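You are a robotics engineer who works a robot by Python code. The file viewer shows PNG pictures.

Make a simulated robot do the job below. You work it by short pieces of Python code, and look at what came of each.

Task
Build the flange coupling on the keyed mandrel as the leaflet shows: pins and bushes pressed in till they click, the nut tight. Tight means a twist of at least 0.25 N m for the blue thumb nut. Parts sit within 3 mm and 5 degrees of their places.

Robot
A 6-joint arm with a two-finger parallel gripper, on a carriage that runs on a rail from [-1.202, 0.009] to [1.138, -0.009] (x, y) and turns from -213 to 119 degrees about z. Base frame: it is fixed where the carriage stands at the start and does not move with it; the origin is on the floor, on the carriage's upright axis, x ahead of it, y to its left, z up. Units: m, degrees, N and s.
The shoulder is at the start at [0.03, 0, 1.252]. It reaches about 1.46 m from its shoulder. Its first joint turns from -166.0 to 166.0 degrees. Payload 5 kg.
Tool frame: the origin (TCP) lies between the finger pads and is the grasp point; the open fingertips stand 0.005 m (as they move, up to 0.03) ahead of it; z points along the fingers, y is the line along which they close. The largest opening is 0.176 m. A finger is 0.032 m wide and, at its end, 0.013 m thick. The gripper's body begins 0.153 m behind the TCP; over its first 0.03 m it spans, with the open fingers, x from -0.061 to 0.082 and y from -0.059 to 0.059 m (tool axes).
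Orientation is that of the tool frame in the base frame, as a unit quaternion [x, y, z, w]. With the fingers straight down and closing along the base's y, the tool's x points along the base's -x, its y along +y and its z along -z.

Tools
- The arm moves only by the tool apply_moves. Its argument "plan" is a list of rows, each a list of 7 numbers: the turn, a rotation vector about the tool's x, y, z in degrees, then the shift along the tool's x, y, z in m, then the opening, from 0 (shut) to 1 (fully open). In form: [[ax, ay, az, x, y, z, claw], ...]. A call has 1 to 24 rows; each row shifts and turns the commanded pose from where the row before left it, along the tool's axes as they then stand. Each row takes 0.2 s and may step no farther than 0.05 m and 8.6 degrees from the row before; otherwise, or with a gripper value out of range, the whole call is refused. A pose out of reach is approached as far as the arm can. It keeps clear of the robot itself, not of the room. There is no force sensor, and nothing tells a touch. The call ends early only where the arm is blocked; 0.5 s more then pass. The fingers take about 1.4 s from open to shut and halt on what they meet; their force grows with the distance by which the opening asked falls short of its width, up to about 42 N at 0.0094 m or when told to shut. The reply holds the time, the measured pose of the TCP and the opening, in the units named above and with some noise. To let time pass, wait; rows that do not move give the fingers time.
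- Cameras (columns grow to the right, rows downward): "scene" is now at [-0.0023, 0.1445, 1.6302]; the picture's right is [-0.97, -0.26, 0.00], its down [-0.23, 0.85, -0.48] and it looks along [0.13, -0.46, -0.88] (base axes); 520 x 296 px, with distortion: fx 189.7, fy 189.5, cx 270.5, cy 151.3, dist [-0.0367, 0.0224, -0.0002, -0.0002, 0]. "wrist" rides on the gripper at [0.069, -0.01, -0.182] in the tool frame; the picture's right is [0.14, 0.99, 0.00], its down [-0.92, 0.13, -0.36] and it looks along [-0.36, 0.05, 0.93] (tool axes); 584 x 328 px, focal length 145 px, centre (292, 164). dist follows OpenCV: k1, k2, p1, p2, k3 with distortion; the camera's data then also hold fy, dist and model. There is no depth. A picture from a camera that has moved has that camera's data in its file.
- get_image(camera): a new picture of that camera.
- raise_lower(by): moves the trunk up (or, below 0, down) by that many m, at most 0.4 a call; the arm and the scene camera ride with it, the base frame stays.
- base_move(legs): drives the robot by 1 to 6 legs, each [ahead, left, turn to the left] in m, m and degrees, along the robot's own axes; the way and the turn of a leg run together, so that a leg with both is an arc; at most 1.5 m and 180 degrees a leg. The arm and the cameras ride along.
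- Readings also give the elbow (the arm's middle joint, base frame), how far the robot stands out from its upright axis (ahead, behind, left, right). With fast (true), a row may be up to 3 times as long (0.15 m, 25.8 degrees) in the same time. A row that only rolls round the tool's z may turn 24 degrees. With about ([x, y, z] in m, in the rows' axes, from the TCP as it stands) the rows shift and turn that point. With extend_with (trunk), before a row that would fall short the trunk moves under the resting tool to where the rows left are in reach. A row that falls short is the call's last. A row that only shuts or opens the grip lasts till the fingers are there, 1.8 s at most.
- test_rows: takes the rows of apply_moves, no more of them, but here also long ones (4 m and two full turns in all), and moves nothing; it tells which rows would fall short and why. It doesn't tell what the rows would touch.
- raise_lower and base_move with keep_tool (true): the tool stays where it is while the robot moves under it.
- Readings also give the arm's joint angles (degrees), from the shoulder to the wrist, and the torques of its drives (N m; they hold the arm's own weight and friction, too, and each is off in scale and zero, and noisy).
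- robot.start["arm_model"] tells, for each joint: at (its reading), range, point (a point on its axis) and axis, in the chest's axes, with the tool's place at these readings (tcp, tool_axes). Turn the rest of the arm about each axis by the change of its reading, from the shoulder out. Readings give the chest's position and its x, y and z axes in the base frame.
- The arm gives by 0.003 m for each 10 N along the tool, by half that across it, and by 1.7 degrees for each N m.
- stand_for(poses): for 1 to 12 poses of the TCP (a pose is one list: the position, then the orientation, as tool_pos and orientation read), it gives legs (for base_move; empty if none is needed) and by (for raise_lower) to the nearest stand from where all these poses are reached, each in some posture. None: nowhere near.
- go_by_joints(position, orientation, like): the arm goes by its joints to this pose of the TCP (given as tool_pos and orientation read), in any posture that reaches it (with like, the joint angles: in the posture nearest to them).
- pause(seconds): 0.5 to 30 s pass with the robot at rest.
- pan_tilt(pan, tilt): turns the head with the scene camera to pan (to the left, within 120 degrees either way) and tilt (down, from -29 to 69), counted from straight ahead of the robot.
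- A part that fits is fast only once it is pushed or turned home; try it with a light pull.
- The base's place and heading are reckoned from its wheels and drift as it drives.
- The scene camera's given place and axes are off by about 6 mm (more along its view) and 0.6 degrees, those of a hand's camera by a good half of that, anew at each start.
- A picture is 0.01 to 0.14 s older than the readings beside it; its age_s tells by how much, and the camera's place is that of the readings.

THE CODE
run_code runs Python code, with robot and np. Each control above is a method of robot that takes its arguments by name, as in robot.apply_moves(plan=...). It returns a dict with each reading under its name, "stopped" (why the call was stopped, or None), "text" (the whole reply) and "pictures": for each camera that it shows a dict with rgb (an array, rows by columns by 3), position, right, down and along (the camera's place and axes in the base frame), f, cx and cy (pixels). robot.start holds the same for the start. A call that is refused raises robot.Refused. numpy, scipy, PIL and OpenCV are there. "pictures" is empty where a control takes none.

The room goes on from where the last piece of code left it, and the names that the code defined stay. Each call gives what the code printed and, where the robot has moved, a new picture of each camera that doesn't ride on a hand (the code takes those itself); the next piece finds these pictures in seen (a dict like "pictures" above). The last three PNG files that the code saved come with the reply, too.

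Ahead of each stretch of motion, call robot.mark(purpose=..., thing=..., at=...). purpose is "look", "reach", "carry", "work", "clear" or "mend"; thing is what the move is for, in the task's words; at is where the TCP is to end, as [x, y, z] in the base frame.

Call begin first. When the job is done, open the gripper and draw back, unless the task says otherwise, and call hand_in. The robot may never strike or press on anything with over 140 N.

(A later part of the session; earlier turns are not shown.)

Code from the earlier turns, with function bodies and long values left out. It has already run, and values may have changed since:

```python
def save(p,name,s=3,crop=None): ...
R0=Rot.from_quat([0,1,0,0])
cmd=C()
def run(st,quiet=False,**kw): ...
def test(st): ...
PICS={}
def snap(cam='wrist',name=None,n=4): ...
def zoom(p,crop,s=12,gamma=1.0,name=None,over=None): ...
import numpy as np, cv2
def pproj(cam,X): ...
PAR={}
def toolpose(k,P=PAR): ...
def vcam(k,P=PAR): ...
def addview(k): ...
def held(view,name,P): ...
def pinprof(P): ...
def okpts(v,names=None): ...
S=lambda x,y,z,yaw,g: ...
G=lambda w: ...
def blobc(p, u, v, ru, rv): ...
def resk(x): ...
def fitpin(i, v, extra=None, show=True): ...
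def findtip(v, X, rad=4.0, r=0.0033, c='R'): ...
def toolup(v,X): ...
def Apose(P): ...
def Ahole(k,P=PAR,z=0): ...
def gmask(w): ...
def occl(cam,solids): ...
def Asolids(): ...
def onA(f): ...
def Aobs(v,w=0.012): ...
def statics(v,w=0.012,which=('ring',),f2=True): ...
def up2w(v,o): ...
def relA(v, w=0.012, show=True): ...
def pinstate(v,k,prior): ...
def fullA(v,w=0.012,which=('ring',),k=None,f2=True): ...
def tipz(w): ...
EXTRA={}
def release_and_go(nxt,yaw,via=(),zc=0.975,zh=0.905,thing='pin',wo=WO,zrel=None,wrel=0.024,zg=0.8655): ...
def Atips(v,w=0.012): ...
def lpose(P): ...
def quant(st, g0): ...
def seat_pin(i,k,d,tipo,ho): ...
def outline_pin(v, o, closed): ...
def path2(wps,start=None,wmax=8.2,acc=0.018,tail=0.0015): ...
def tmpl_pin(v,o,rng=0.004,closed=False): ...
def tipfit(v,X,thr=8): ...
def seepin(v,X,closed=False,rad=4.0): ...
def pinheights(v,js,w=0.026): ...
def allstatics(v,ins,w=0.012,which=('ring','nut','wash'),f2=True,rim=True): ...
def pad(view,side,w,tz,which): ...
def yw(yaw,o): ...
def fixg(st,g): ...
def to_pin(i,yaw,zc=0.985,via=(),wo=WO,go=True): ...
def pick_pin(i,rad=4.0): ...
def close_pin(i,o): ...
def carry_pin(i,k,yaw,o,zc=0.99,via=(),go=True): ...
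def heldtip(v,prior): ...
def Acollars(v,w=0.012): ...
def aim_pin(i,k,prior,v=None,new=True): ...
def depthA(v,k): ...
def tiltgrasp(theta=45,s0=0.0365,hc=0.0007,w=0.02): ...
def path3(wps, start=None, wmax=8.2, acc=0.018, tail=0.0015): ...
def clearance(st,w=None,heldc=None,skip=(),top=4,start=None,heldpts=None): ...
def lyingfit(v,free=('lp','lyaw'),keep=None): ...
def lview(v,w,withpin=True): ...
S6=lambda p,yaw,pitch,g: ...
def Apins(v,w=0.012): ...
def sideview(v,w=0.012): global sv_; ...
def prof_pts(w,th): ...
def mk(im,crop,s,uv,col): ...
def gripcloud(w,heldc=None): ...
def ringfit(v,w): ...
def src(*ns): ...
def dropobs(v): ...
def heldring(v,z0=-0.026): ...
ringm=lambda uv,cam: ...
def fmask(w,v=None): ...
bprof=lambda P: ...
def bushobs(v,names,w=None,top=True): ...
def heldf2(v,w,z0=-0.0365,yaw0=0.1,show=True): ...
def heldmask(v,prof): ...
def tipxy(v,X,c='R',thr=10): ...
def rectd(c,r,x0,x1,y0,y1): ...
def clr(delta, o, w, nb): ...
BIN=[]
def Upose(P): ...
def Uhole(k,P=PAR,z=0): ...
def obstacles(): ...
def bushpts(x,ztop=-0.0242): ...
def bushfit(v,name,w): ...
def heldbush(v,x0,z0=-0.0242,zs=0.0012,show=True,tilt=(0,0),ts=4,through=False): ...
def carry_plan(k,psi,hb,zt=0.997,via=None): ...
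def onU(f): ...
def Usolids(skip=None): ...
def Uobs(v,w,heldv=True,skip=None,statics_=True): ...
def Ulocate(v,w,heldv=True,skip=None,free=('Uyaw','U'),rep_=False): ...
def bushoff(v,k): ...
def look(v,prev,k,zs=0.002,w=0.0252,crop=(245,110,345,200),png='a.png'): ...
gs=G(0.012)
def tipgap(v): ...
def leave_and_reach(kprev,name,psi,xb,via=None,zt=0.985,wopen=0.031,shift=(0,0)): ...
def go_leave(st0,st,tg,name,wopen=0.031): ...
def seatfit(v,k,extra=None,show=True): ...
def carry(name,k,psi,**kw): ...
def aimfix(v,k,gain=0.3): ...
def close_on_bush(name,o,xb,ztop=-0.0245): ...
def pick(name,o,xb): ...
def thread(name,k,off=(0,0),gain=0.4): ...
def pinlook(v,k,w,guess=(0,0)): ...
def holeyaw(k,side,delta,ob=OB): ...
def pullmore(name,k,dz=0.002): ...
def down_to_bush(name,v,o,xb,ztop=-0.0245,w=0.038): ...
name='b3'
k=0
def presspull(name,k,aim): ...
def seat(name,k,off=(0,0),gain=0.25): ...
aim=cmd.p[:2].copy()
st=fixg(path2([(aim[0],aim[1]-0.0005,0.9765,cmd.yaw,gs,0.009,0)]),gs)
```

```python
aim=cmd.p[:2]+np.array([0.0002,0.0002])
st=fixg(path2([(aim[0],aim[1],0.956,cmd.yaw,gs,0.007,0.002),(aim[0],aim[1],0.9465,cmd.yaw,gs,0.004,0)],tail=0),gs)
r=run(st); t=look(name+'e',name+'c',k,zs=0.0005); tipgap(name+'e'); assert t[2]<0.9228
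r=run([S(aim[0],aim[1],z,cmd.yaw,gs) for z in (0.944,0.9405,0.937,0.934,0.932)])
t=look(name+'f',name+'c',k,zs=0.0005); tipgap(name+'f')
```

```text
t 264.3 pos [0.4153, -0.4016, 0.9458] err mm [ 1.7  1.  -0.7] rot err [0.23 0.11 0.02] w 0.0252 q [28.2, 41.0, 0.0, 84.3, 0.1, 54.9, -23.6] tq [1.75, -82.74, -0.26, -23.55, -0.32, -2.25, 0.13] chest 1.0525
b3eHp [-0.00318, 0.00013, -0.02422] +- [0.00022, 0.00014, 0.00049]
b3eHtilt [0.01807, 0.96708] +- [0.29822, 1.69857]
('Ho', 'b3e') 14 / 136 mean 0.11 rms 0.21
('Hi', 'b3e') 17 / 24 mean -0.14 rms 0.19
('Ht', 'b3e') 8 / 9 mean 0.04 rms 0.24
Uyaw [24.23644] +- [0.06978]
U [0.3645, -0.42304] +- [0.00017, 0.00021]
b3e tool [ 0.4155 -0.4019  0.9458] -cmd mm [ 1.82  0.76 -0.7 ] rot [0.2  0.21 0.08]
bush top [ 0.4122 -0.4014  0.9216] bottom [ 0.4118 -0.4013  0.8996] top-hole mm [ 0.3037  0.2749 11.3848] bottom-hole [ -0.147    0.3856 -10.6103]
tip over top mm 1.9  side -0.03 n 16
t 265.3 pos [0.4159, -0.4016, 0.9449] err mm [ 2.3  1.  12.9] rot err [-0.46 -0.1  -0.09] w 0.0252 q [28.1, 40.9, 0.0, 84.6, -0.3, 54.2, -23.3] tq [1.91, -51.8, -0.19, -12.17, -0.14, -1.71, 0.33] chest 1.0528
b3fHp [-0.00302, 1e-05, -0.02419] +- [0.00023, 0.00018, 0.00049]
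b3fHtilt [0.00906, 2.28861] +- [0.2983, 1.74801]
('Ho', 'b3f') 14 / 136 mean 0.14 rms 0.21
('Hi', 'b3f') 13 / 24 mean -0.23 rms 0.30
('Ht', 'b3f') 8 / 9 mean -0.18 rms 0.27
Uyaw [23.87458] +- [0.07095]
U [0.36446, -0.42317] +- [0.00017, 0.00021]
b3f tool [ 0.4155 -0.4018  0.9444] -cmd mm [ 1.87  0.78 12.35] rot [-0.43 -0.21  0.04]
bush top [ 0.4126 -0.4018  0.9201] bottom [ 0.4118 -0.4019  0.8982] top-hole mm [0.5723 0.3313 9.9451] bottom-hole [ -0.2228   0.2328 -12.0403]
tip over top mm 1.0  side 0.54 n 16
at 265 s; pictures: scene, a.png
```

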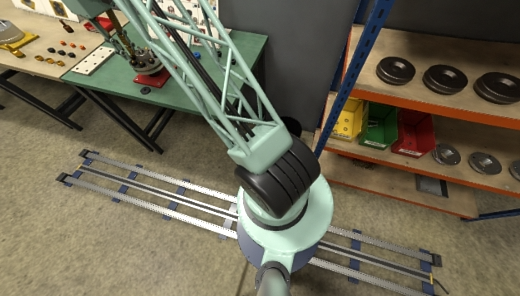

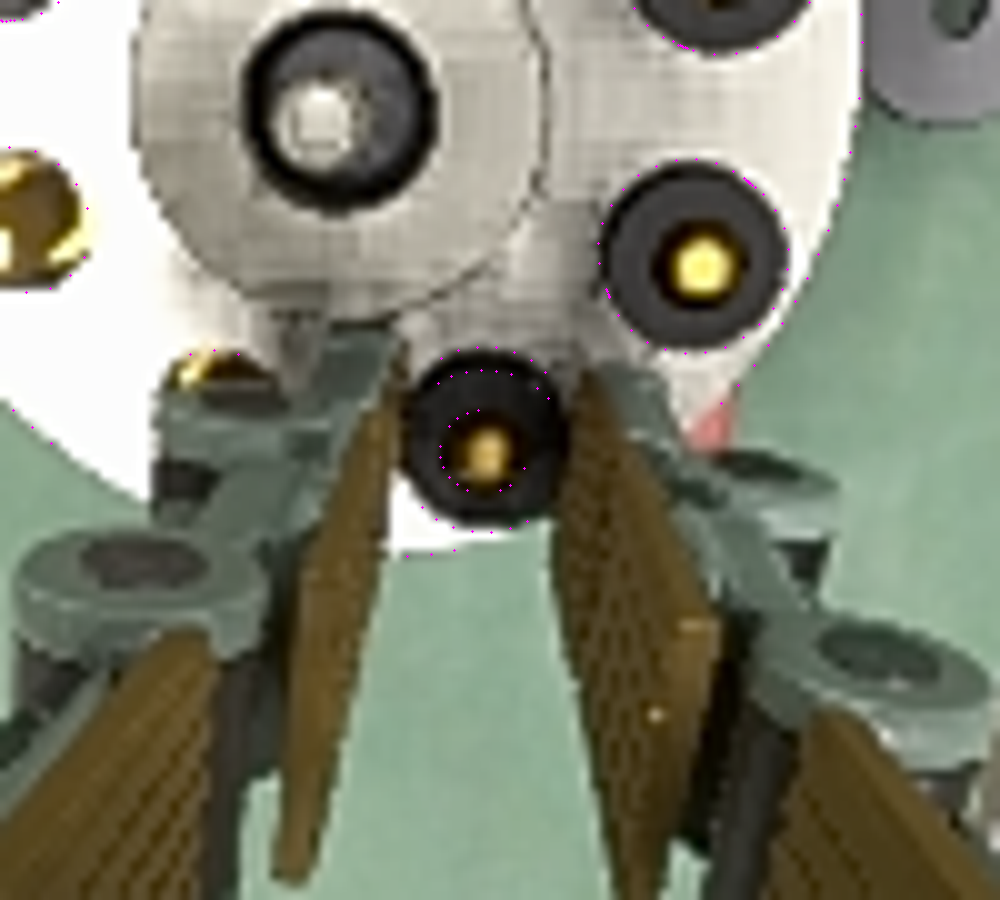

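```python
r=run([S(aim[0],aim[1],z,cmd.yaw,gs) for z in (0.937,0.942,0.9455,0.9475,0.9488,0.9493)])
t=look(name+'h',name+'c',k,zs=0.0005); tipgap(name+'h')
```

```text
t 266.6 pos [0.4152, -0.4014, 0.9455] err mm [ 1.6  1.2 -3.8] rot err [ 0.22 -0.12  0.13] w 0.0252 q [28.3, 40.8, 0.0, 84.6, 0.3, 54.5, -23.9] tq [-1.03, -89.75, 0.19, -23.91, 0.76, -0.31, 0.33] chest 1.051
b3hHp [-0.00316, 0.00011, -0.02421] +- [0.00021, 0.00015, 0.00049]
b3hHtilt [0.0092, 1.25693] +- [0.29808, 1.62865]
('Ho', 'b3h') 14 / 136 mean 0.12 rms 0.21
('Hi', 'b3h') 17 / 24 mean -0.15 rms 0.20
('Ht', 'b3h') 9 / 9 mean -0.08 rms 0.25
Uyaw [23.90518] +- [0.06939]
U [0.36441, -0.42313] +- [0.00018, 0.0002]
b3h tool [ 0.4154 -0.4022  0.9455] -cmd mm [ 1.73  0.44 -3.75] rot [ 0.22 -0.07  0.17]
bush top [ 0.4123 -0.4018  0.9213] bottom [ 0.4118 -0.4016  0.8993] top-hole mm [ 0.3135  0.3015 11.1316] bottom-hole [ -0.1427   0.424  -10.8633]
tip over top mm 2.6  side 0.60 n 16
at 267 s; pictures: scene, a.png
```

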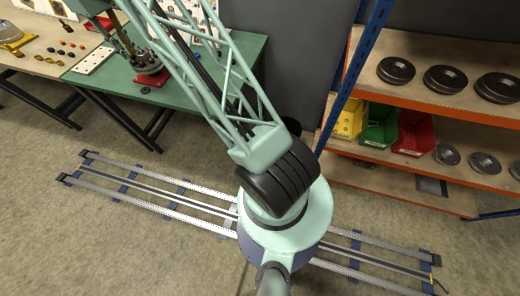

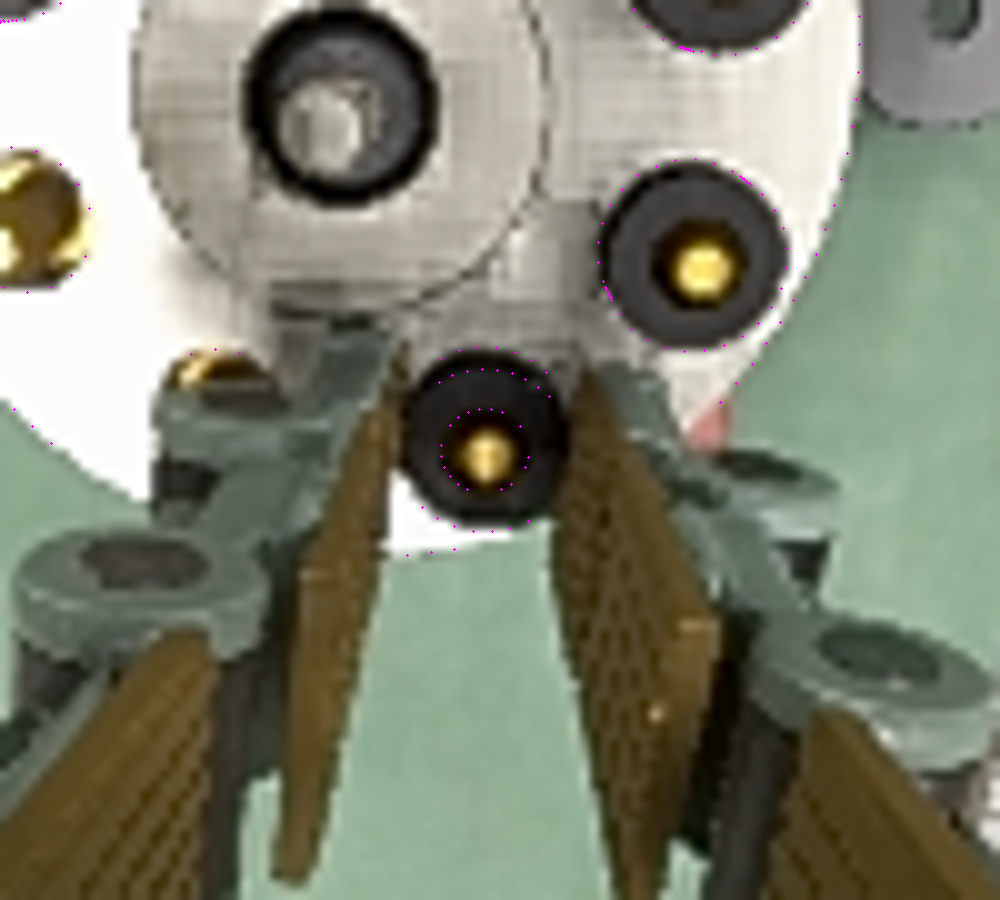

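```python
BIN.append(0); lastv=name+'h'; kprev=0; name='b1'; k=7; psi,xb=holeyaw(k,'out',-28,0.004); print(psi,xb)
st0,st,tg,c=leave_and_reach(kprev,name,psi,xb,wopen=0.030,zt=1.008); test(st0+st); assert c>0.002
clearance([S(tg[0],tg[1],0.864,psi,G(0.038))],start=st[-1])
o,ov=go_leave(st0,st,tg,name,wopen=0.030)
save(PICS[name+'a'],'b.png',2.5); zoom(PICS[name+'z'],(245,110,345,200),10,0.8,'a.png')
```

```text
-49.09481590351129 -0.004
16 rows; clearance mm [('bush1', 4.0, 0), ('in7', 5.3, 0), ('hub', 5.5, 0), ('flange', 7.6, 0)]
15 rows; clearance mm [('hub', 5.5, 0), ('in7', 12.3, 0), ('bush0', 13.7, 0), ('in0', 14.0, 0)]
18 every row is in reach
1 rows; clearance mm [('b1', 6.0, 0), ('table', 15.7, 0), ('b2', 60.6, 0), ('nut', 138.6, 0)]
t 267.5 pos [0.4149, -0.4016, 0.9439] err mm [ 1.3  1.  -1.3] rot err [-0.01 -0.34  0.13] w 0.0303 q [28.2, 40.8, 0.0, 85.0, 0.3, 54.0, -23.9] tq [0.64, -84.38, 0.53, -22.37, 0.19, -0.98, 0.2] chest 1.0511
t 271.1 pos [0.0339, -0.605, 0.8862] err mm [ 2.6 -0.8 -3.8] rot err [-0.26 -0.01  0.17] w 0.0382 q [57.8, 33.8, 0.0, 108.9, -0.1, 37.1, -8.6] tq [0.2, -72.47, -0.06, -19.63, 0.19, -0.78, 0.31] chest 1.0511
('bob1', 'b1a') 43 / 136 mean 0.03 rms 0.14
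('bib1', 'b1a') 20 / 20 mean 0.00 rms 0.14
b1 top in tool mm [ -7.7785   0.0126 -45.7727] seen-old [-0.3643  1.9325]
at 271 s; pictures: scene, b.png, a.png
```

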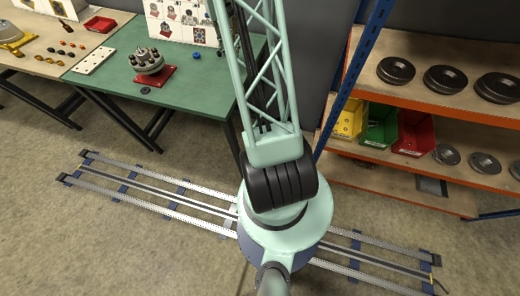

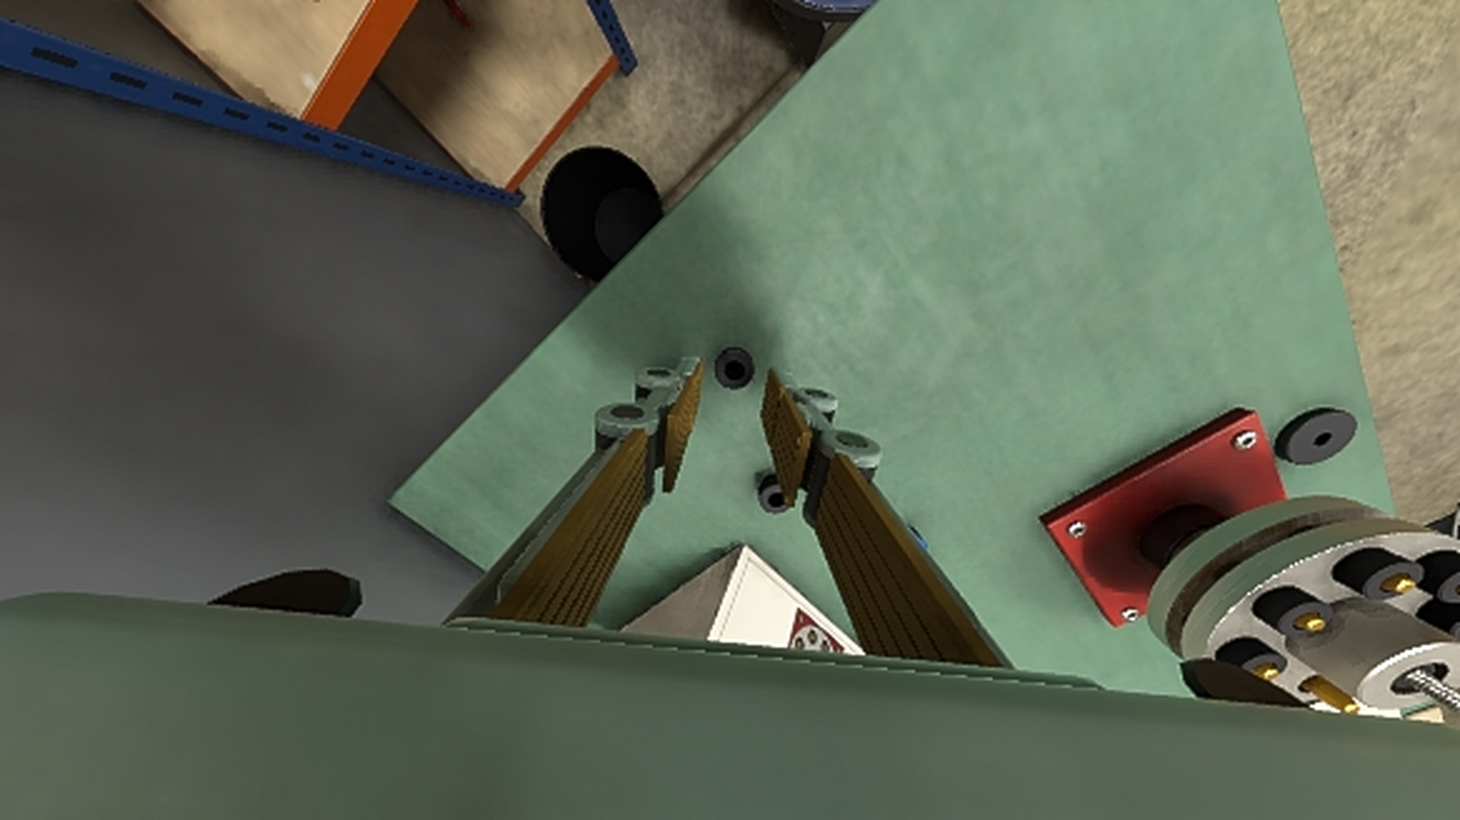

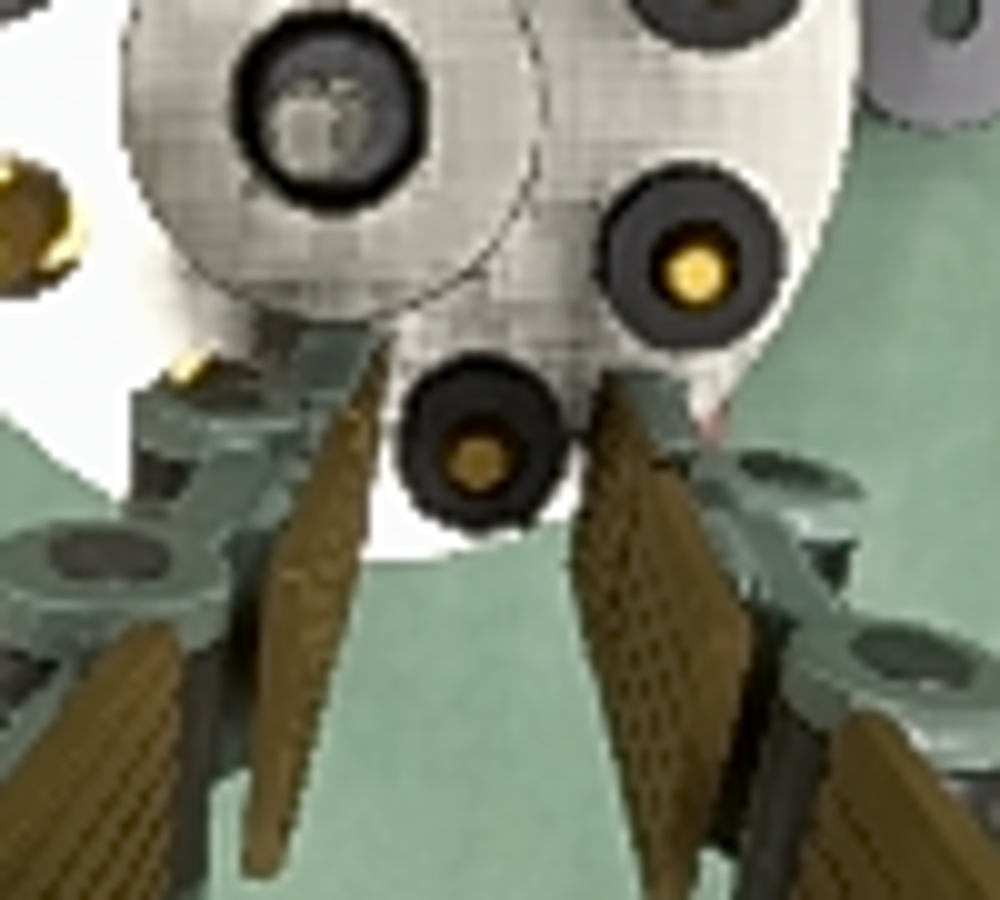

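```python
pick(name,o,xb)
carry(name,k,psi,zt=1.005)
```

```text
err now [ 2.7916 -2.4439 -3.9025] shift [ -1.9795   2.2325 -22.0653]
3 rows; clearance mm [('b1', 6.0, 2), ('table', 19.6, 2), ('b2', 63.3, 0), ('nut', 141.7, 2)]
t 271.8 pos [0.0318, -0.6009, 0.866] err mm [ 2.5  1.  -1.9] rot err [-0.36  0.04  0.32] w 0.0382 q [57.8, 35.0, 0.0, 110.1, -0.2, 34.7, -8.5] tq [1.08, -71.56, 0.42, -19.18, 0.27, -0.88, 0.27] chest 1.0511
('bob1', 'b1b') 44 / 136 mean -0.12 rms 0.24
('bib1', 'b1b') 20 / 20 mean 0.01 rms 0.14
b1 top in tool mm [ -2.9087  -0.9278 -26.3982] seen-old [0.1797 1.4211]
t 272.7 pos [0.0301, -0.6031, 0.865] err mm [ 0.8 -0.2 -1.6] rot err [-0.36  0.04  0.17] w 0.0257 q [57.9, 35.1, 0.0, 110.1, -0.2, 34.5, -8.6] tq [0.99, -71.14, 0.03, -19.57, 0.35, -0.96, 0.34] chest 1.0511
b1cHp [-0.00402, -1e-05, -0.0239] +- [0.0002, 0.00012, 0.00049]
b1cHtilt [0.0019, 0.09848] +- [0.29808, 1.6032]
('Ho', 'b1c') 14 / 136 mean 0.00 rms 0.14
('Hi', 'b1c') 24 / 24 mean -0.10 rms 0.17
('Ht', 'b1c') 8 / 9 mean -0.32 rms 0.43
17 rows; clearance mm [('in7', 7.0, 16), ('hub', 11.5, 16), ('stud', 16.5, 11), ('bush0', 20.6, 16)]
t 276.6 pos [0.4171, -0.4455, 0.9737] err mm [ 1.8 -0.4 -3.2] rot err [-0.36  0.04  0.32] w 0.0257 q [30.5, 41.4, 0.0, 79.5, -0.3, 58.9, 18.7] tq [0.8, -85.25, 0.0, -24.28, 0.22, -0.82, 0.25] chest 1.0511
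b1dHp [-0.00432, 3e-05, -0.02371] +- [0.00034, 0.00016, 0.00095]
b1dHtilt [0.01232, -1.04784] +- [0.29899, 1.89716]
('Ho', 'b1d') 12 / 136 mean -0.02 rms 0.17
('Hi', 'b1d') 18 / 24 mean -0.22 rms 0.34
('Ht', 'b1d') 7 / 9 mean -0.11 rms 0.21
Uyaw [24.44944] +- [0.06237]
U [0.36445, -0.42303] +- [0.00016, 0.00018]
b1d tool [ 0.4173 -0.4456  0.9741] -cmd mm [ 2.04 -0.56 -2.84] rot [-0.33  0.02  0.37]
bush top [ 0.4145 -0.4425  0.9503] bottom [ 0.4147 -0.4429  0.9283] top-hole mm [ 1.3214 -1.2179 40.1281] bottom-hole [ 1.5835 -1.6431 18.1338]
at 277 s; pictures: scene, b.png, a.png
```

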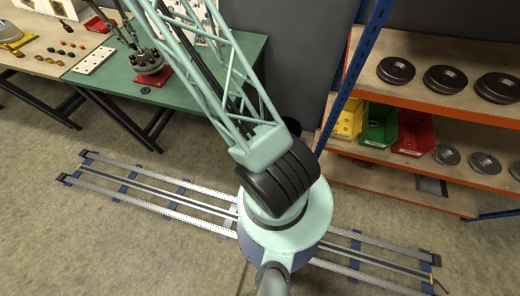

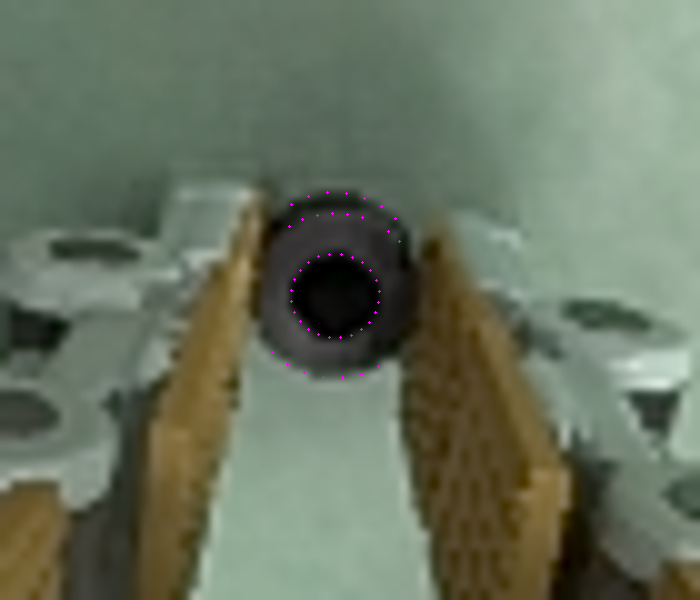

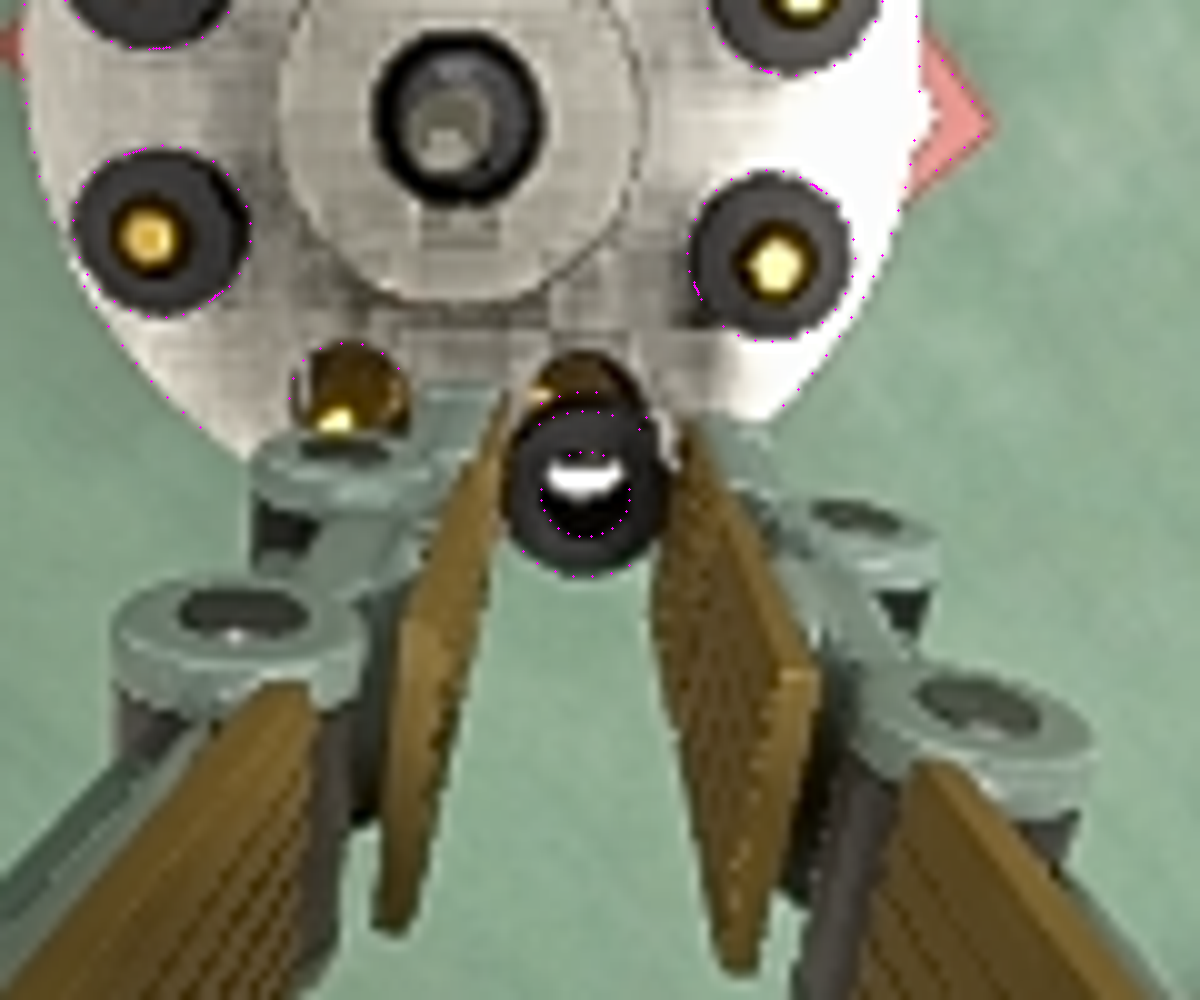

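```python
def thread(name,k,off=(0,0),gain=0.2):
    aim=aimfix(name+'d',k,gain)+np.array(off); g=cmd.g; print('shift',(aim-cmd.p[:2])*1000)
    ez=toolpose(name+'d')[0][2]-cmd.p[2]; zs=0.9212-PAR[name+'cHp'][2]-0.5*ez
    st=fixg(path2([(aim[0],aim[1],cmd.p[2]-0.002,cmd.yaw,g,0.003,0.001),(aim[0],aim[1],zs+0.009,cmd.yaw,g,0.006,0.002),(aim[0],aim[1],zs,cmd.yaw,g,0.004,0)],tail=0),g); clearance(st,w=0.0254,skip=(f'in{k}',))
    r=run(st); t=look(name+'e',name+'c',k,zs=0.0005); tipgap(name+'e'); return aim,zs
def presspull(name,k,aim):
    z0=toolpose(name+'e')[0][2]; ez=toolpose(name+'d')[0][2]-PICS[name+'d']['cmd_p'][2]
    zfree=z0-0.0002-0.6*ez; print('no-load aim',zfree)
    robot.mark(purpose='work',thing='bush',at=[float(aim[0]),float(aim[1]),float(z0)])
    r=run([S(aim[0],aim[1],z,cmd.yaw,gs) for z in np.r_[np.linspace(cmd.p[2]-0.0015,zfree-0.013,4),zfree-0.0145]]); tp=r['joint torques'][1]
    snap('wrist',name+'f',6); addview(name+'f')
    r=run([S(aim[0],aim[1],zfree+d,cmd.yaw,gs) for d in (-0.009,-0.004,-0.0005,0.0015,0.0023)])
    snap('wrist',name+'h',6); addview(name+'h'); hb=PAR[name+'cHp']
    for v in (name+'f',name+'h'):
        ov=heldbush(v,hb[0],hb[2],0.0005,show=False); print(v,'held',PAR[v+'Hp']*1000); ov+=Ulocate(v,0.0254,skip=k); bushoff(v,k); tipgap(v)
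    zoom(PICS[v],(245,110,345,200),10,0.8,'a.png',ov)
    print('j2 hover %.1f seat %.1f press %.1f pull %.1f'%(PICS[name+'d']['read']['joint torques'][1],PICS[name+'e']['read']['joint torques'][1],tp,r['joint torques'][1]))
aim=seat(name,k,gain=0.2)
```

```text
shift [-0.9743  1.0665]
7 rows; clearance mm [('bush0', 5.2, 5), ('flange', 6.3, 6), ('hub', 6.6, 2), ('in6', 7.0, 4)]
t 278.4 pos [0.4162, -0.4426, 0.9454] err mm [ 1.9  1.4 -1.1] rot err [-0.26 -0.01  0.32] w 0.0257 q [30.4, 42.4, 0.0, 81.1, -0.2, 56.3, 18.8] tq [-2.09, -83.9, -0.22, -22.07, 1.18, -0.2, 0.11] chest 1.0511
b1eHp [-0.00392, 0.00016, -0.02386] +- [0.00021, 0.00013, 0.00049]
b1eHtilt [0.00161, 0.85688] +- [0.29863, 1.68343]
('Ho', 'b1e') 13 / 136 mean 0.13 rms 0.24
('Hi', 'b1e') 22 / 24 mean -0.20 rms 0.27
('Ht', 'b1e') 9 / 9 mean -0.26 rms 0.33
Uyaw [24.5] +- [0.05619]
U [0.36454, -0.42287] +- [0.00015, 0.00018]
b1e tool [ 0.416  -0.4437  0.9459] -cmd mm [ 1.69  0.29 -0.62] rot [-0.31  0.03  0.37]
bush top [ 0.4135 -0.4408  0.922 ] bottom [ 0.4133 -0.4407  0.9   ] top-hole mm [ 0.2485  0.2752 11.8291] bottom-hole [  0.0216   0.4041 -10.1694]
tip over top mm 2.5  side 0.42 n 16
no-load aim 0.9474076086701042
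t 279.6 pos [0.4154, -0.4438, 0.9452] err mm [ 1.1  0.2 12.3] rot err [-0.41 -0.07  0.32] w 0.0257 q [30.4, 42.7, 0.0, 81.0, -0.4, 56.2, 18.9] tq [0.55, -51.66, 0.2, -12.7, 0.65, -2.11, 0.11] chest 1.0532
t 280.7 pos [0.416, -0.4432, 0.9458] err mm [ 1.7  0.8 -3.9] rot err [-0.15 -0.06  0.17] w 0.0252 q [30.5, 42.4, 0.0, 81.2, 0.0, 56.3, 18.6] tq [-0.51, -91.88, -0.04, -24.71, 0.68, -1.47, 0.36] chest 1.0515
b1f held [ -3.7269   0.2151 -23.8581]
Uyaw [24.48128] +- [0.05682]
U [0.36452, -0.42292] +- [0.00016, 0.00018]
b1f tool [ 0.4161 -0.4437  0.9448] -cmd mm [ 1.77  0.28 11.88] rot [-0.55  0.01  0.34]
bush top [ 0.4138 -0.441   0.9209] bottom [ 0.4132 -0.4406  0.8989] top-hole mm [ 0.5295  0.1298 10.701 ] bottom-hole [  0.0016   0.5142 -11.2893]
tip over top mm 2.4  side 0.06 n 16
b1h held [ -3.9475   0.1702 -23.843 ]
Uyaw [24.3659] +- [0.05591]
U [0.36459, -0.42292] +- [0.00015, 0.00018]
b1h tool [ 0.4159 -0.444   0.9458] -cmd mm [ 1.66  0.03 -3.96] rot [-0.17  0.    0.31]
bush top [ 0.4135 -0.441   0.9219] bottom [ 0.4133 -0.4408  0.8999] top-hole mm [ 0.2256  0.2685 11.7006] bottom-hole [  0.0176   0.4373 -10.2978]
tip over top mm 2.8  side 0.44 n 16
j2 hover -85.2 seat -83.9 press -51.7 pull -91.9
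at 281 s; pictures: scene, a.png
```

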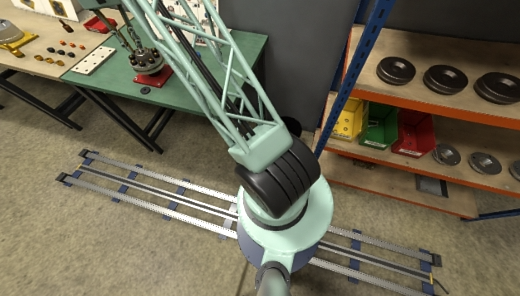

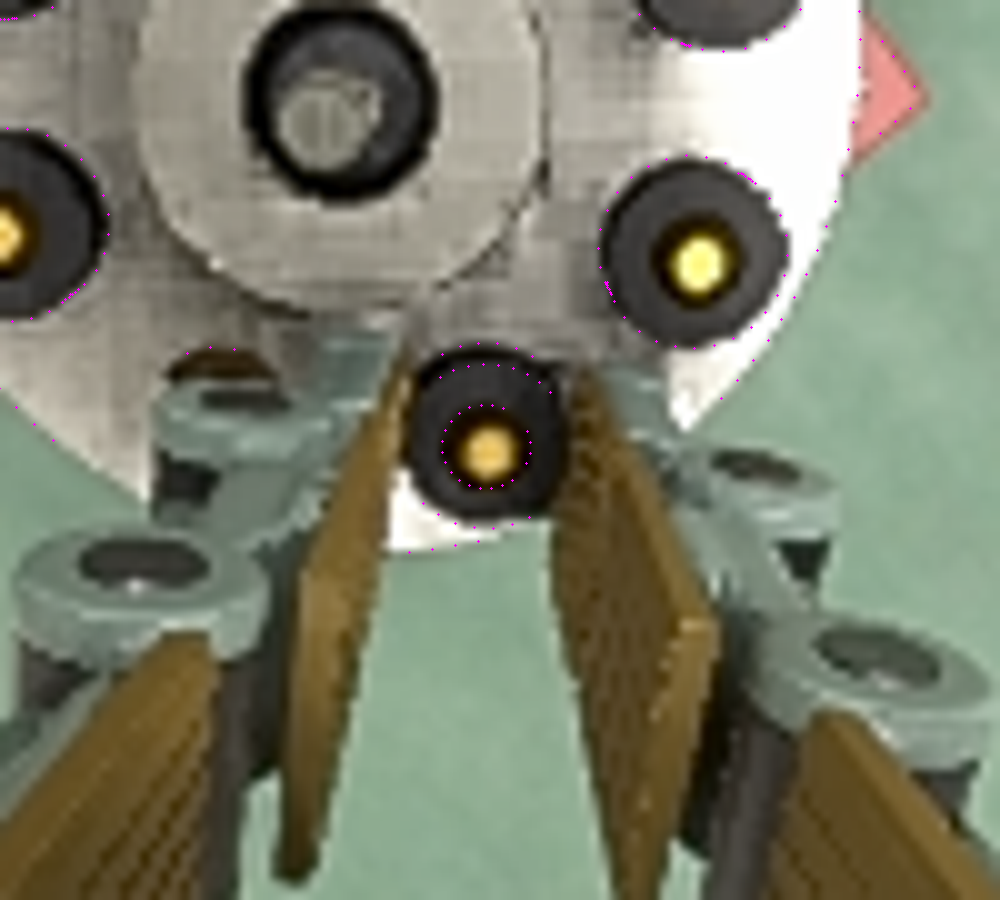

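```python
for o_ in (0.006,0.008,0.009,0.010,0.011,0.012):
    print(o_,[(d,round(clr(d,o_,0.0252,(0.0125,0.0125))['+']*1000,1),round(clr(d,o_,0.0252,(0.0125,0.0125))['-']*1000,1)) for d in (0,5,10,15,22.5,30,35)])
# pad edges against the held bush in the last views
v='b1c'; t,R=toolpose(v); U_=R*R0.inv(); ov=[]
for sd in (-1,1):
    for xx in (-0.016,0.016): ov.append(pproj(vcam(v),t+U_.apply([[xx,sd*0.0127,z_] for z_ in np.linspace(-0.0302,0.0,12)])))
    ov.append(pproj(vcam(v),t+U_.apply([[-0.016,sd*(0.0127+y_),-0.0302] for y_ in np.linspace(0,0.013,6)])))
    ov.append(pproj(vcam(v),t+U_.apply([[x_,sd*0.0127,-0.0302] for x_ in np.linspace(-0.016,0.016,12)])))
zoom(PICS[v],(260,130,330,190),16,0.8,'a.png',ov)
v='Q6c'; t,R=toolpose(v); U_=R*R0.inv(); ov=[]
for sd in (-1,1):
    for xx in (-0.016,0.016): ov.append(pproj(vcam(v),t+U_.apply([[xx,sd*0.006,z_] for z_ in np.linspace(-0.0296,0.0,12)])))
    ov.append(pproj(vcam(v),t+U_.apply([[-0.016,sd*(0.006+y_),-0.0296] for y_ in np.linspace(0,0.013,6)])))
zoom(PICS[v],(260,130,330,190),16,0.8,'b.png',ov)
```

```text
0.006 [(0, np.float64(-0.2), np.float64(-0.2)), (5, np.float64(0.0), np.float64(0.3)), (10, np.float64(0.8), np.float64(1.4)), (15, np.float64(1.4), np.float64(2.9)), (22.5, np.float64(1.7), np.float64(5.8)), (30, np.float64(1.4), np.float64(9.1)), (35, np.float64(0.8), np.float64(11.1))]
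0.008 [(0, np.float64(0.8), np.float64(0.8)), (5, np.float64(0.5), np.float64(1.7)), (10, np.float64(0.8), np.float64(3.1)), (15, np.float64(1.4), np.float64(4.8)), (22.5, np.float64(1.7), np.float64(7.8)), (30, np.float64(1.4), np.float64(11.1)), (35, np.float64(0.8), np.float64(13.1))]
0.009 [(0, np.float64(1.4), np.float64(1.4)), (5, np.float64(0.8), np.float64(2.5)), (10, np.float64(0.9), np.float64(3.9)), (15, np.float64(1.4), np.float64(5.7)), (22.5, np.float64(1.7), np.float64(8.8)), (30, np.float64(1.4), np.float64(12.1)), (35, np.float64(0.8), np.float64(14.1))]
0.01 [(0, np.float64(2.0), np.float64(2.0)), (5, np.float64(1.2), np.float64(3.2)), (10, np.float64(1.0), np.float64(4.8)), (15, np.float64(1.4), np.float64(6.7)), (22.5, np.float64(1.7), np.float64(9.8)), (30, np.float64(1.4), np.float64(13.1)), (35, np.float64(0.8), np.float64(15.1))]
0.011 [(0, np.float64(2.6), np.float64(2.6)), (5, np.float64(1.7), np.float64(4.0)), (10, np.float64(1.2), np.float64(5.7)), (15, np.float64(1.4), np.float64(7.6)), (22.5, np.float64(1.7), np.float64(10.8)), (30, np.float64(1.4), np.float64(14.1)), (35, np.float64(0.8), np.float64(16.1))]
0.012 [(0, np.float64(3.3), np.float64(3.3)), (5, np.float64(2.2), np.float64(4.8)), (10, np.float64(1.5), np.float64(6.6)), (15, np.float64(1.4), np.float64(8.6)), (22.5, np.float64(1.7), np.float64(11.8)), (30, np.float64(1.4), np.float64(15.1)), (35, np.float64(0.8), np.float64(17.1))]
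at 281 s; pictures: a.png, b.png
```

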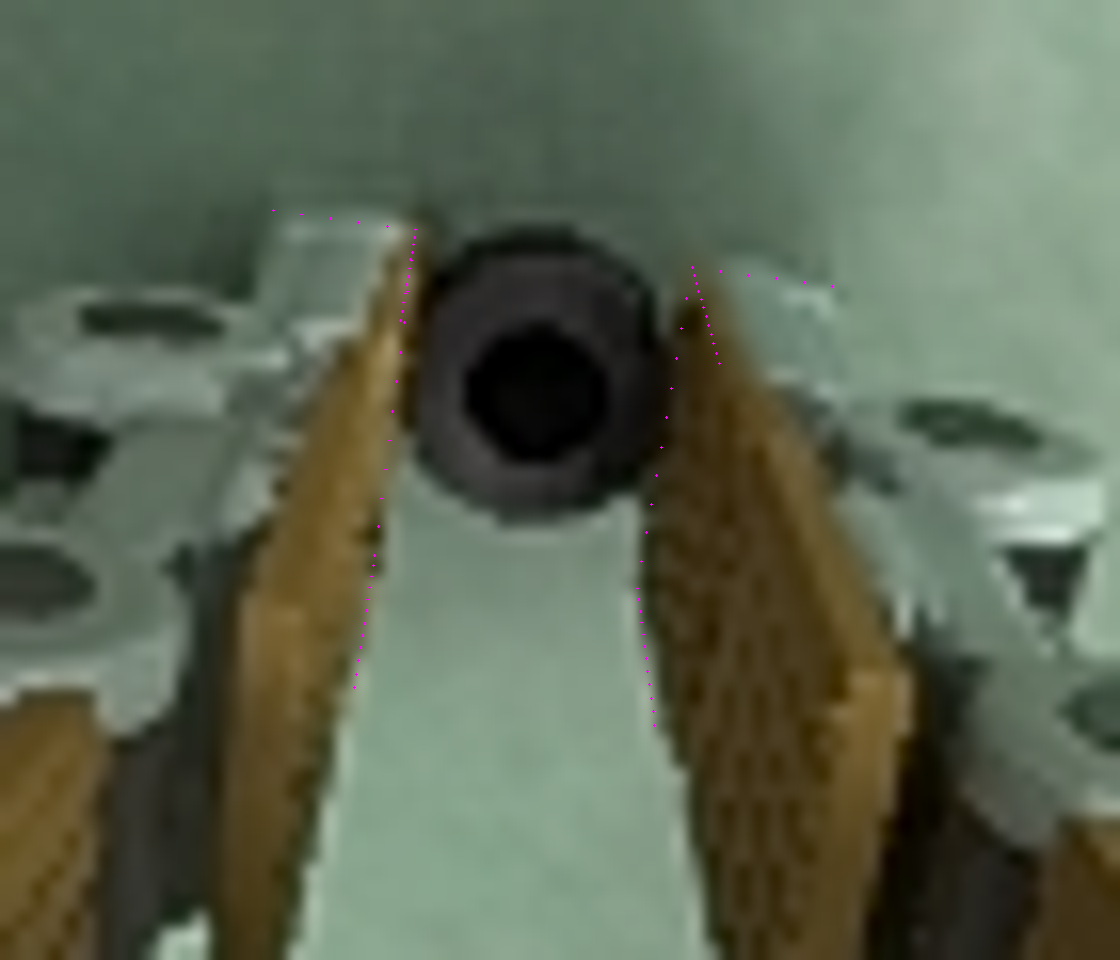

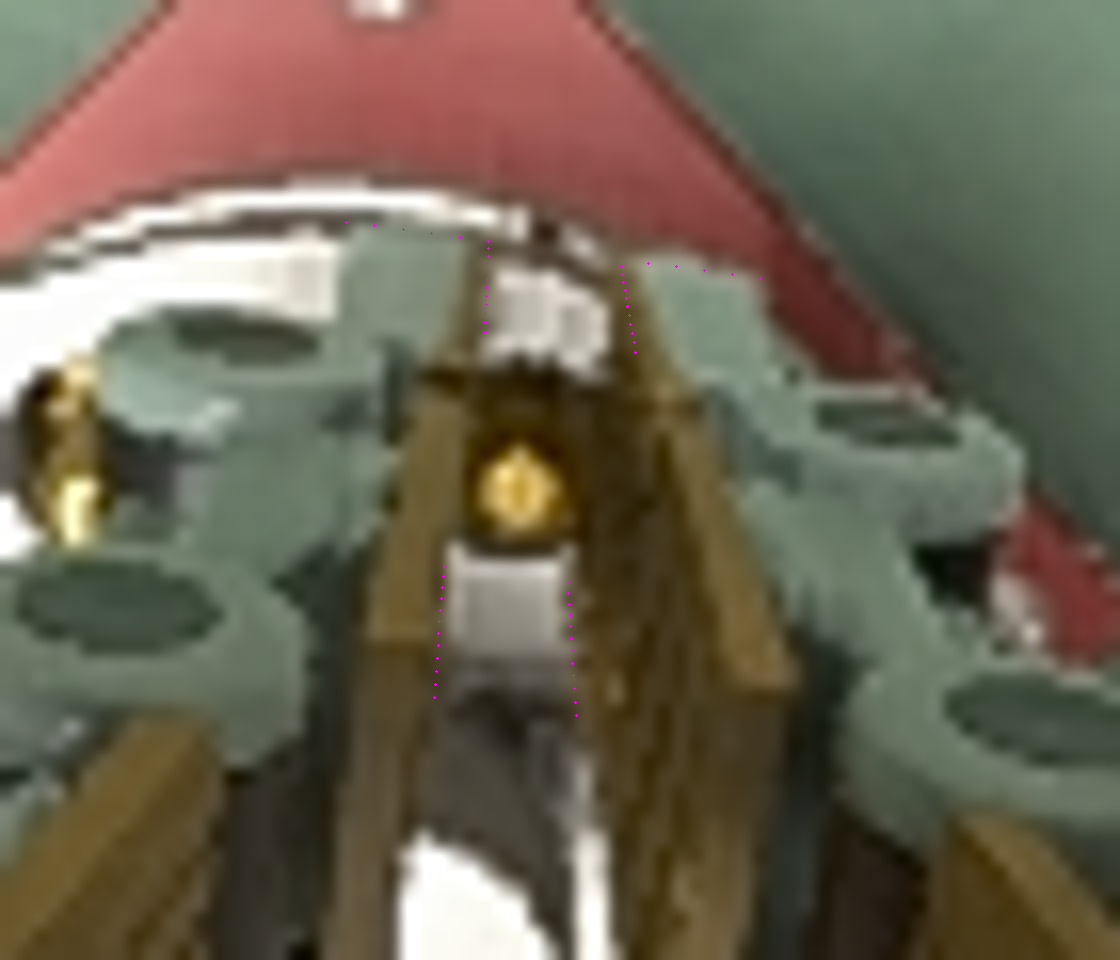

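```python
BIN.append(7); lastv=name+'h'; kprev=7; name='b2'; k=6; psi,xb=holeyaw(k,'out',22.5,0.006); print(psi,xb)
EXTRA['leaf']=(0.15,-0.70,0.014,0.85); EXTRA['leaf2']=(0.15,-0.725,0.014,0.90); EXTRA['leaf3']=(0.15,-0.75,0.014,0.95)
st0,st,tg,c=leave_and_reach(kprev,name,psi,xb,wopen=0.030,zt=0.992); test(st0+st); assert c>0.002
clearance([S(tg[0],tg[1],0.864,psi,G(0.038))],start=st[-1])
o,ov=go_leave(st0,st,tg,name,wopen=0.030)
save(PICS[name+'a'],'b.png',2.5)
```

```text
-43.13410308020417 -0.006
13 rows; clearance mm [('in6', 4.6, 0), ('bush0', 5.2, 0), ('hub', 6.5, 1), ('flange', 7.9, 0)]
12 rows; clearance mm [('hub', 6.5, 0), ('in6', 13.0, 0), ('in7', 14.4, 0), ('bush7', 14.8, 0)]
15 every row is in reach
1 rows; clearance mm [('b2', 6.1, 0), ('table', 15.7, 0), ('leaf', 24.1, 0), ('leaf2', 40.2, 0)]
t 281.7 pos [0.4168, -0.444, 0.9452] err mm [ 2.5  0.  -0.3] rot err [-0.15 -0.06  0.32] w 0.03 q [30.5, 42.6, 0.0, 81.1, -0.1, 56.2, 18.6] tq [0.79, -86.04, 0.51, -23.63, 0.22, -0.92, 0.27] chest 1.0517
t 284.8 pos [0.128, -0.6445, 0.8889] err mm [ 0.8  0.8 -1.1] rot err [-0.08 -0.21  0.06] w 0.038 q [53.7, 39.2, 0.0, 96.6, 0.0, 44.0, -10.3] tq [0.12, -80.03, 0.15, -21.56, 0.33, -0.96, 0.26] chest 1.0517
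('bob2', 'b2a') 44 / 136 mean 0.01 rms 0.13
('bib2', 'b2a') 20 / 20 mean 0.06 rms 0.16
b2 top in tool mm [ -7.941   -0.5221 -47.9723] seen-old [-0.4598  1.0223]
at 285 s; pictures: scene, b.png
```

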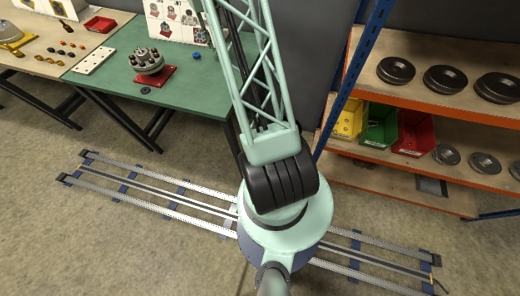

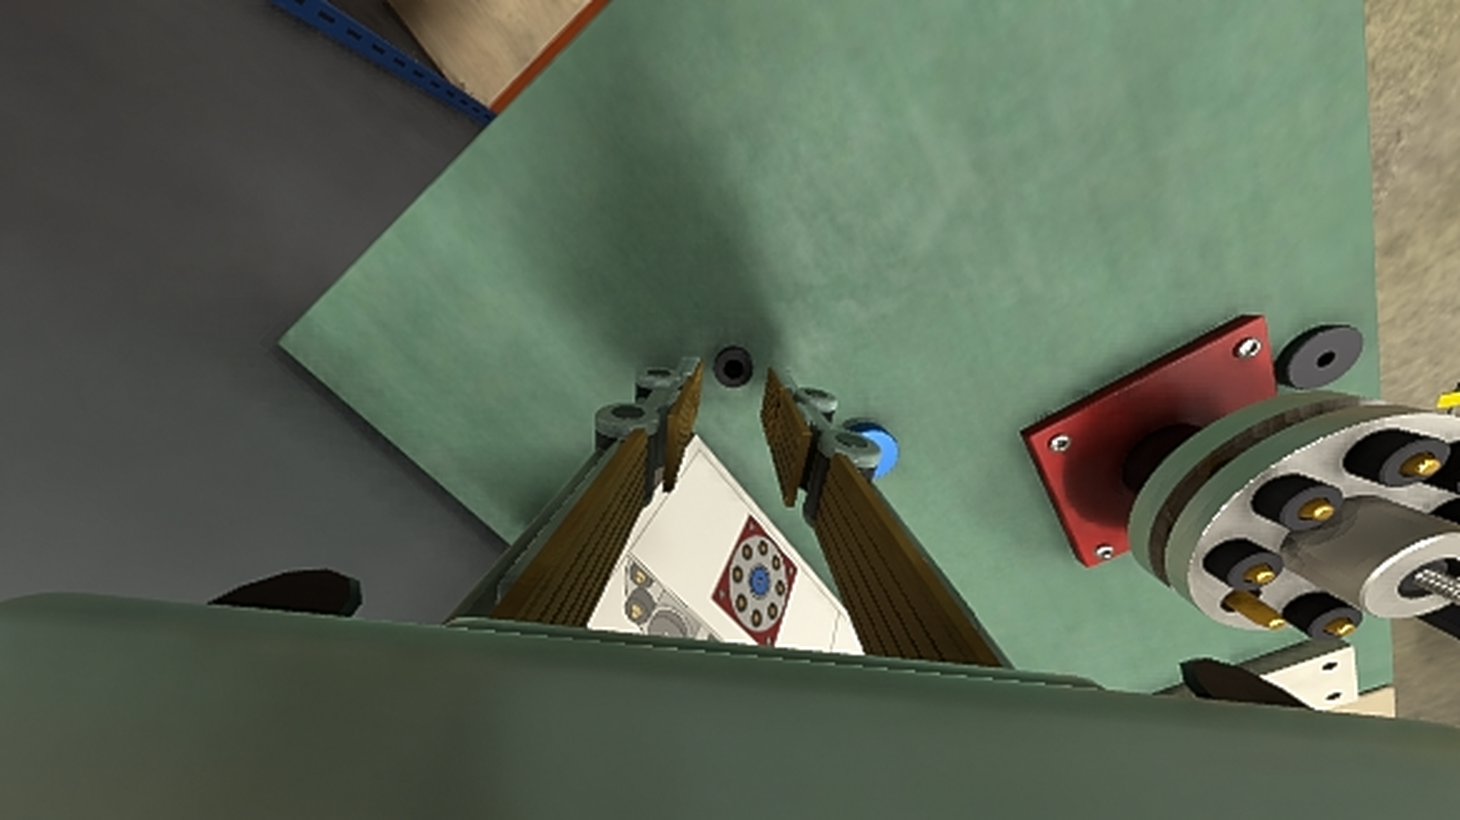

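```python
pick(name,o,xb)
carry(name,k,psi,zt=0.997)
```

```text
err now [ 1.8902 -0.606  -1.6901] shift [ -1.3633   0.7183 -23.8196]
3 rows; clearance mm [('b2', 5.6, 2), ('table', 17.9, 2), ('leaf', 24.9, 0), ('leaf2', 40.4, 0)]
t 285.8 pos [0.1278, -0.6435, 0.8656] err mm [ 1.9  1.1 -0.6] rot err [-0.23 -0.28  0.06] w 0.038 q [53.7, 40.5, 0.0, 97.4, 0.0, 41.8, -10.3] tq [0.61, -80.78, -0.14, -21.78, 0.49, -0.73, 0.27] chest 1.0517
('bob2', 'b2b') 44 / 136 mean -0.03 rms 0.16
('bib2', 'b2b') 20 / 20 mean -0.06 rms 0.11
b2 top in tool mm [ -6.9863  -0.4634 -24.9853] seen-old [-0.181   1.4647]
t 286.5 pos [0.1278, -0.6434, 0.8657] err mm [ 1.9  1.2 -0.5] rot err [-0.23 -0.28  0.06] w 0.0252 q [53.7, 40.5, 0.0, 97.4, 0.0, 41.8, -10.3] tq [0.66, -79.11, -0.02, -20.19, 0.24, -0.95, 0.21] chest 1.0517
b2cHp [-0.00689, -6e-05, -0.02504] +- [0.0002, 0.00013, 0.00049]
b2cHtilt [-0.00473, -0.4155] +- [0.29788, 1.57422]
('Ho', 'b2c') 14 / 136 mean -0.01 rms 0.14
('Hi', 'b2c') 23 / 24 mean -0.03 rms 0.16
('Ht', 'b2c') 6 / 9 mean -0.30 rms 0.39
14 rows; clearance mm [('in6', 7.0, 13), ('hub', 14.1, 13), ('bush5', 20.1, 13), ('bush7', 20.6, 13)]
t 289.6 pos [0.3927, -0.4736, 0.9768] err mm [ 1.9  1.6 -1.2] rot err [-0.08 -0.21  0.06] w 0.0252 q [32.9, 40.8, 0.0, 80.4, -0.1, 58.6, 10.6] tq [1.16, -85.73, 0.52, -23.36, 0.36, -0.96, 0.19] chest 1.0517
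b2dHp [-0.00718, -5e-05, -0.02495] +- [0.00032, 0.00017, 0.00095]
b2dHtilt [0.01907, -2.24012] +- [0.29848, 1.72904]
('Ho', 'b2d') 13 / 136 mean -0.02 rms 0.15
('Hi', 'b2d') 18 / 24 mean -0.21 rms 0.35
('Ht', 'b2d') 9 / 9 mean 0.10 rms 0.33
Uyaw [24.57819] +- [0.07337]
U [0.36442, -0.42303] +- [0.00018, 0.0002]
b2d tool [ 0.3932 -0.4742  0.9774] -cmd mm [ 2.38  0.96 -0.68] rot [-0.22 -0.08  0.12]
bush top [ 0.3879 -0.4694  0.9524] bottom [ 0.3886 -0.4701  0.9304] top-hole mm [ 1.8987  0.8911 42.1777] bottom-hole [ 2.5648  0.224  20.1979]
at 290 s; pictures: scene, b.png, a.png
```

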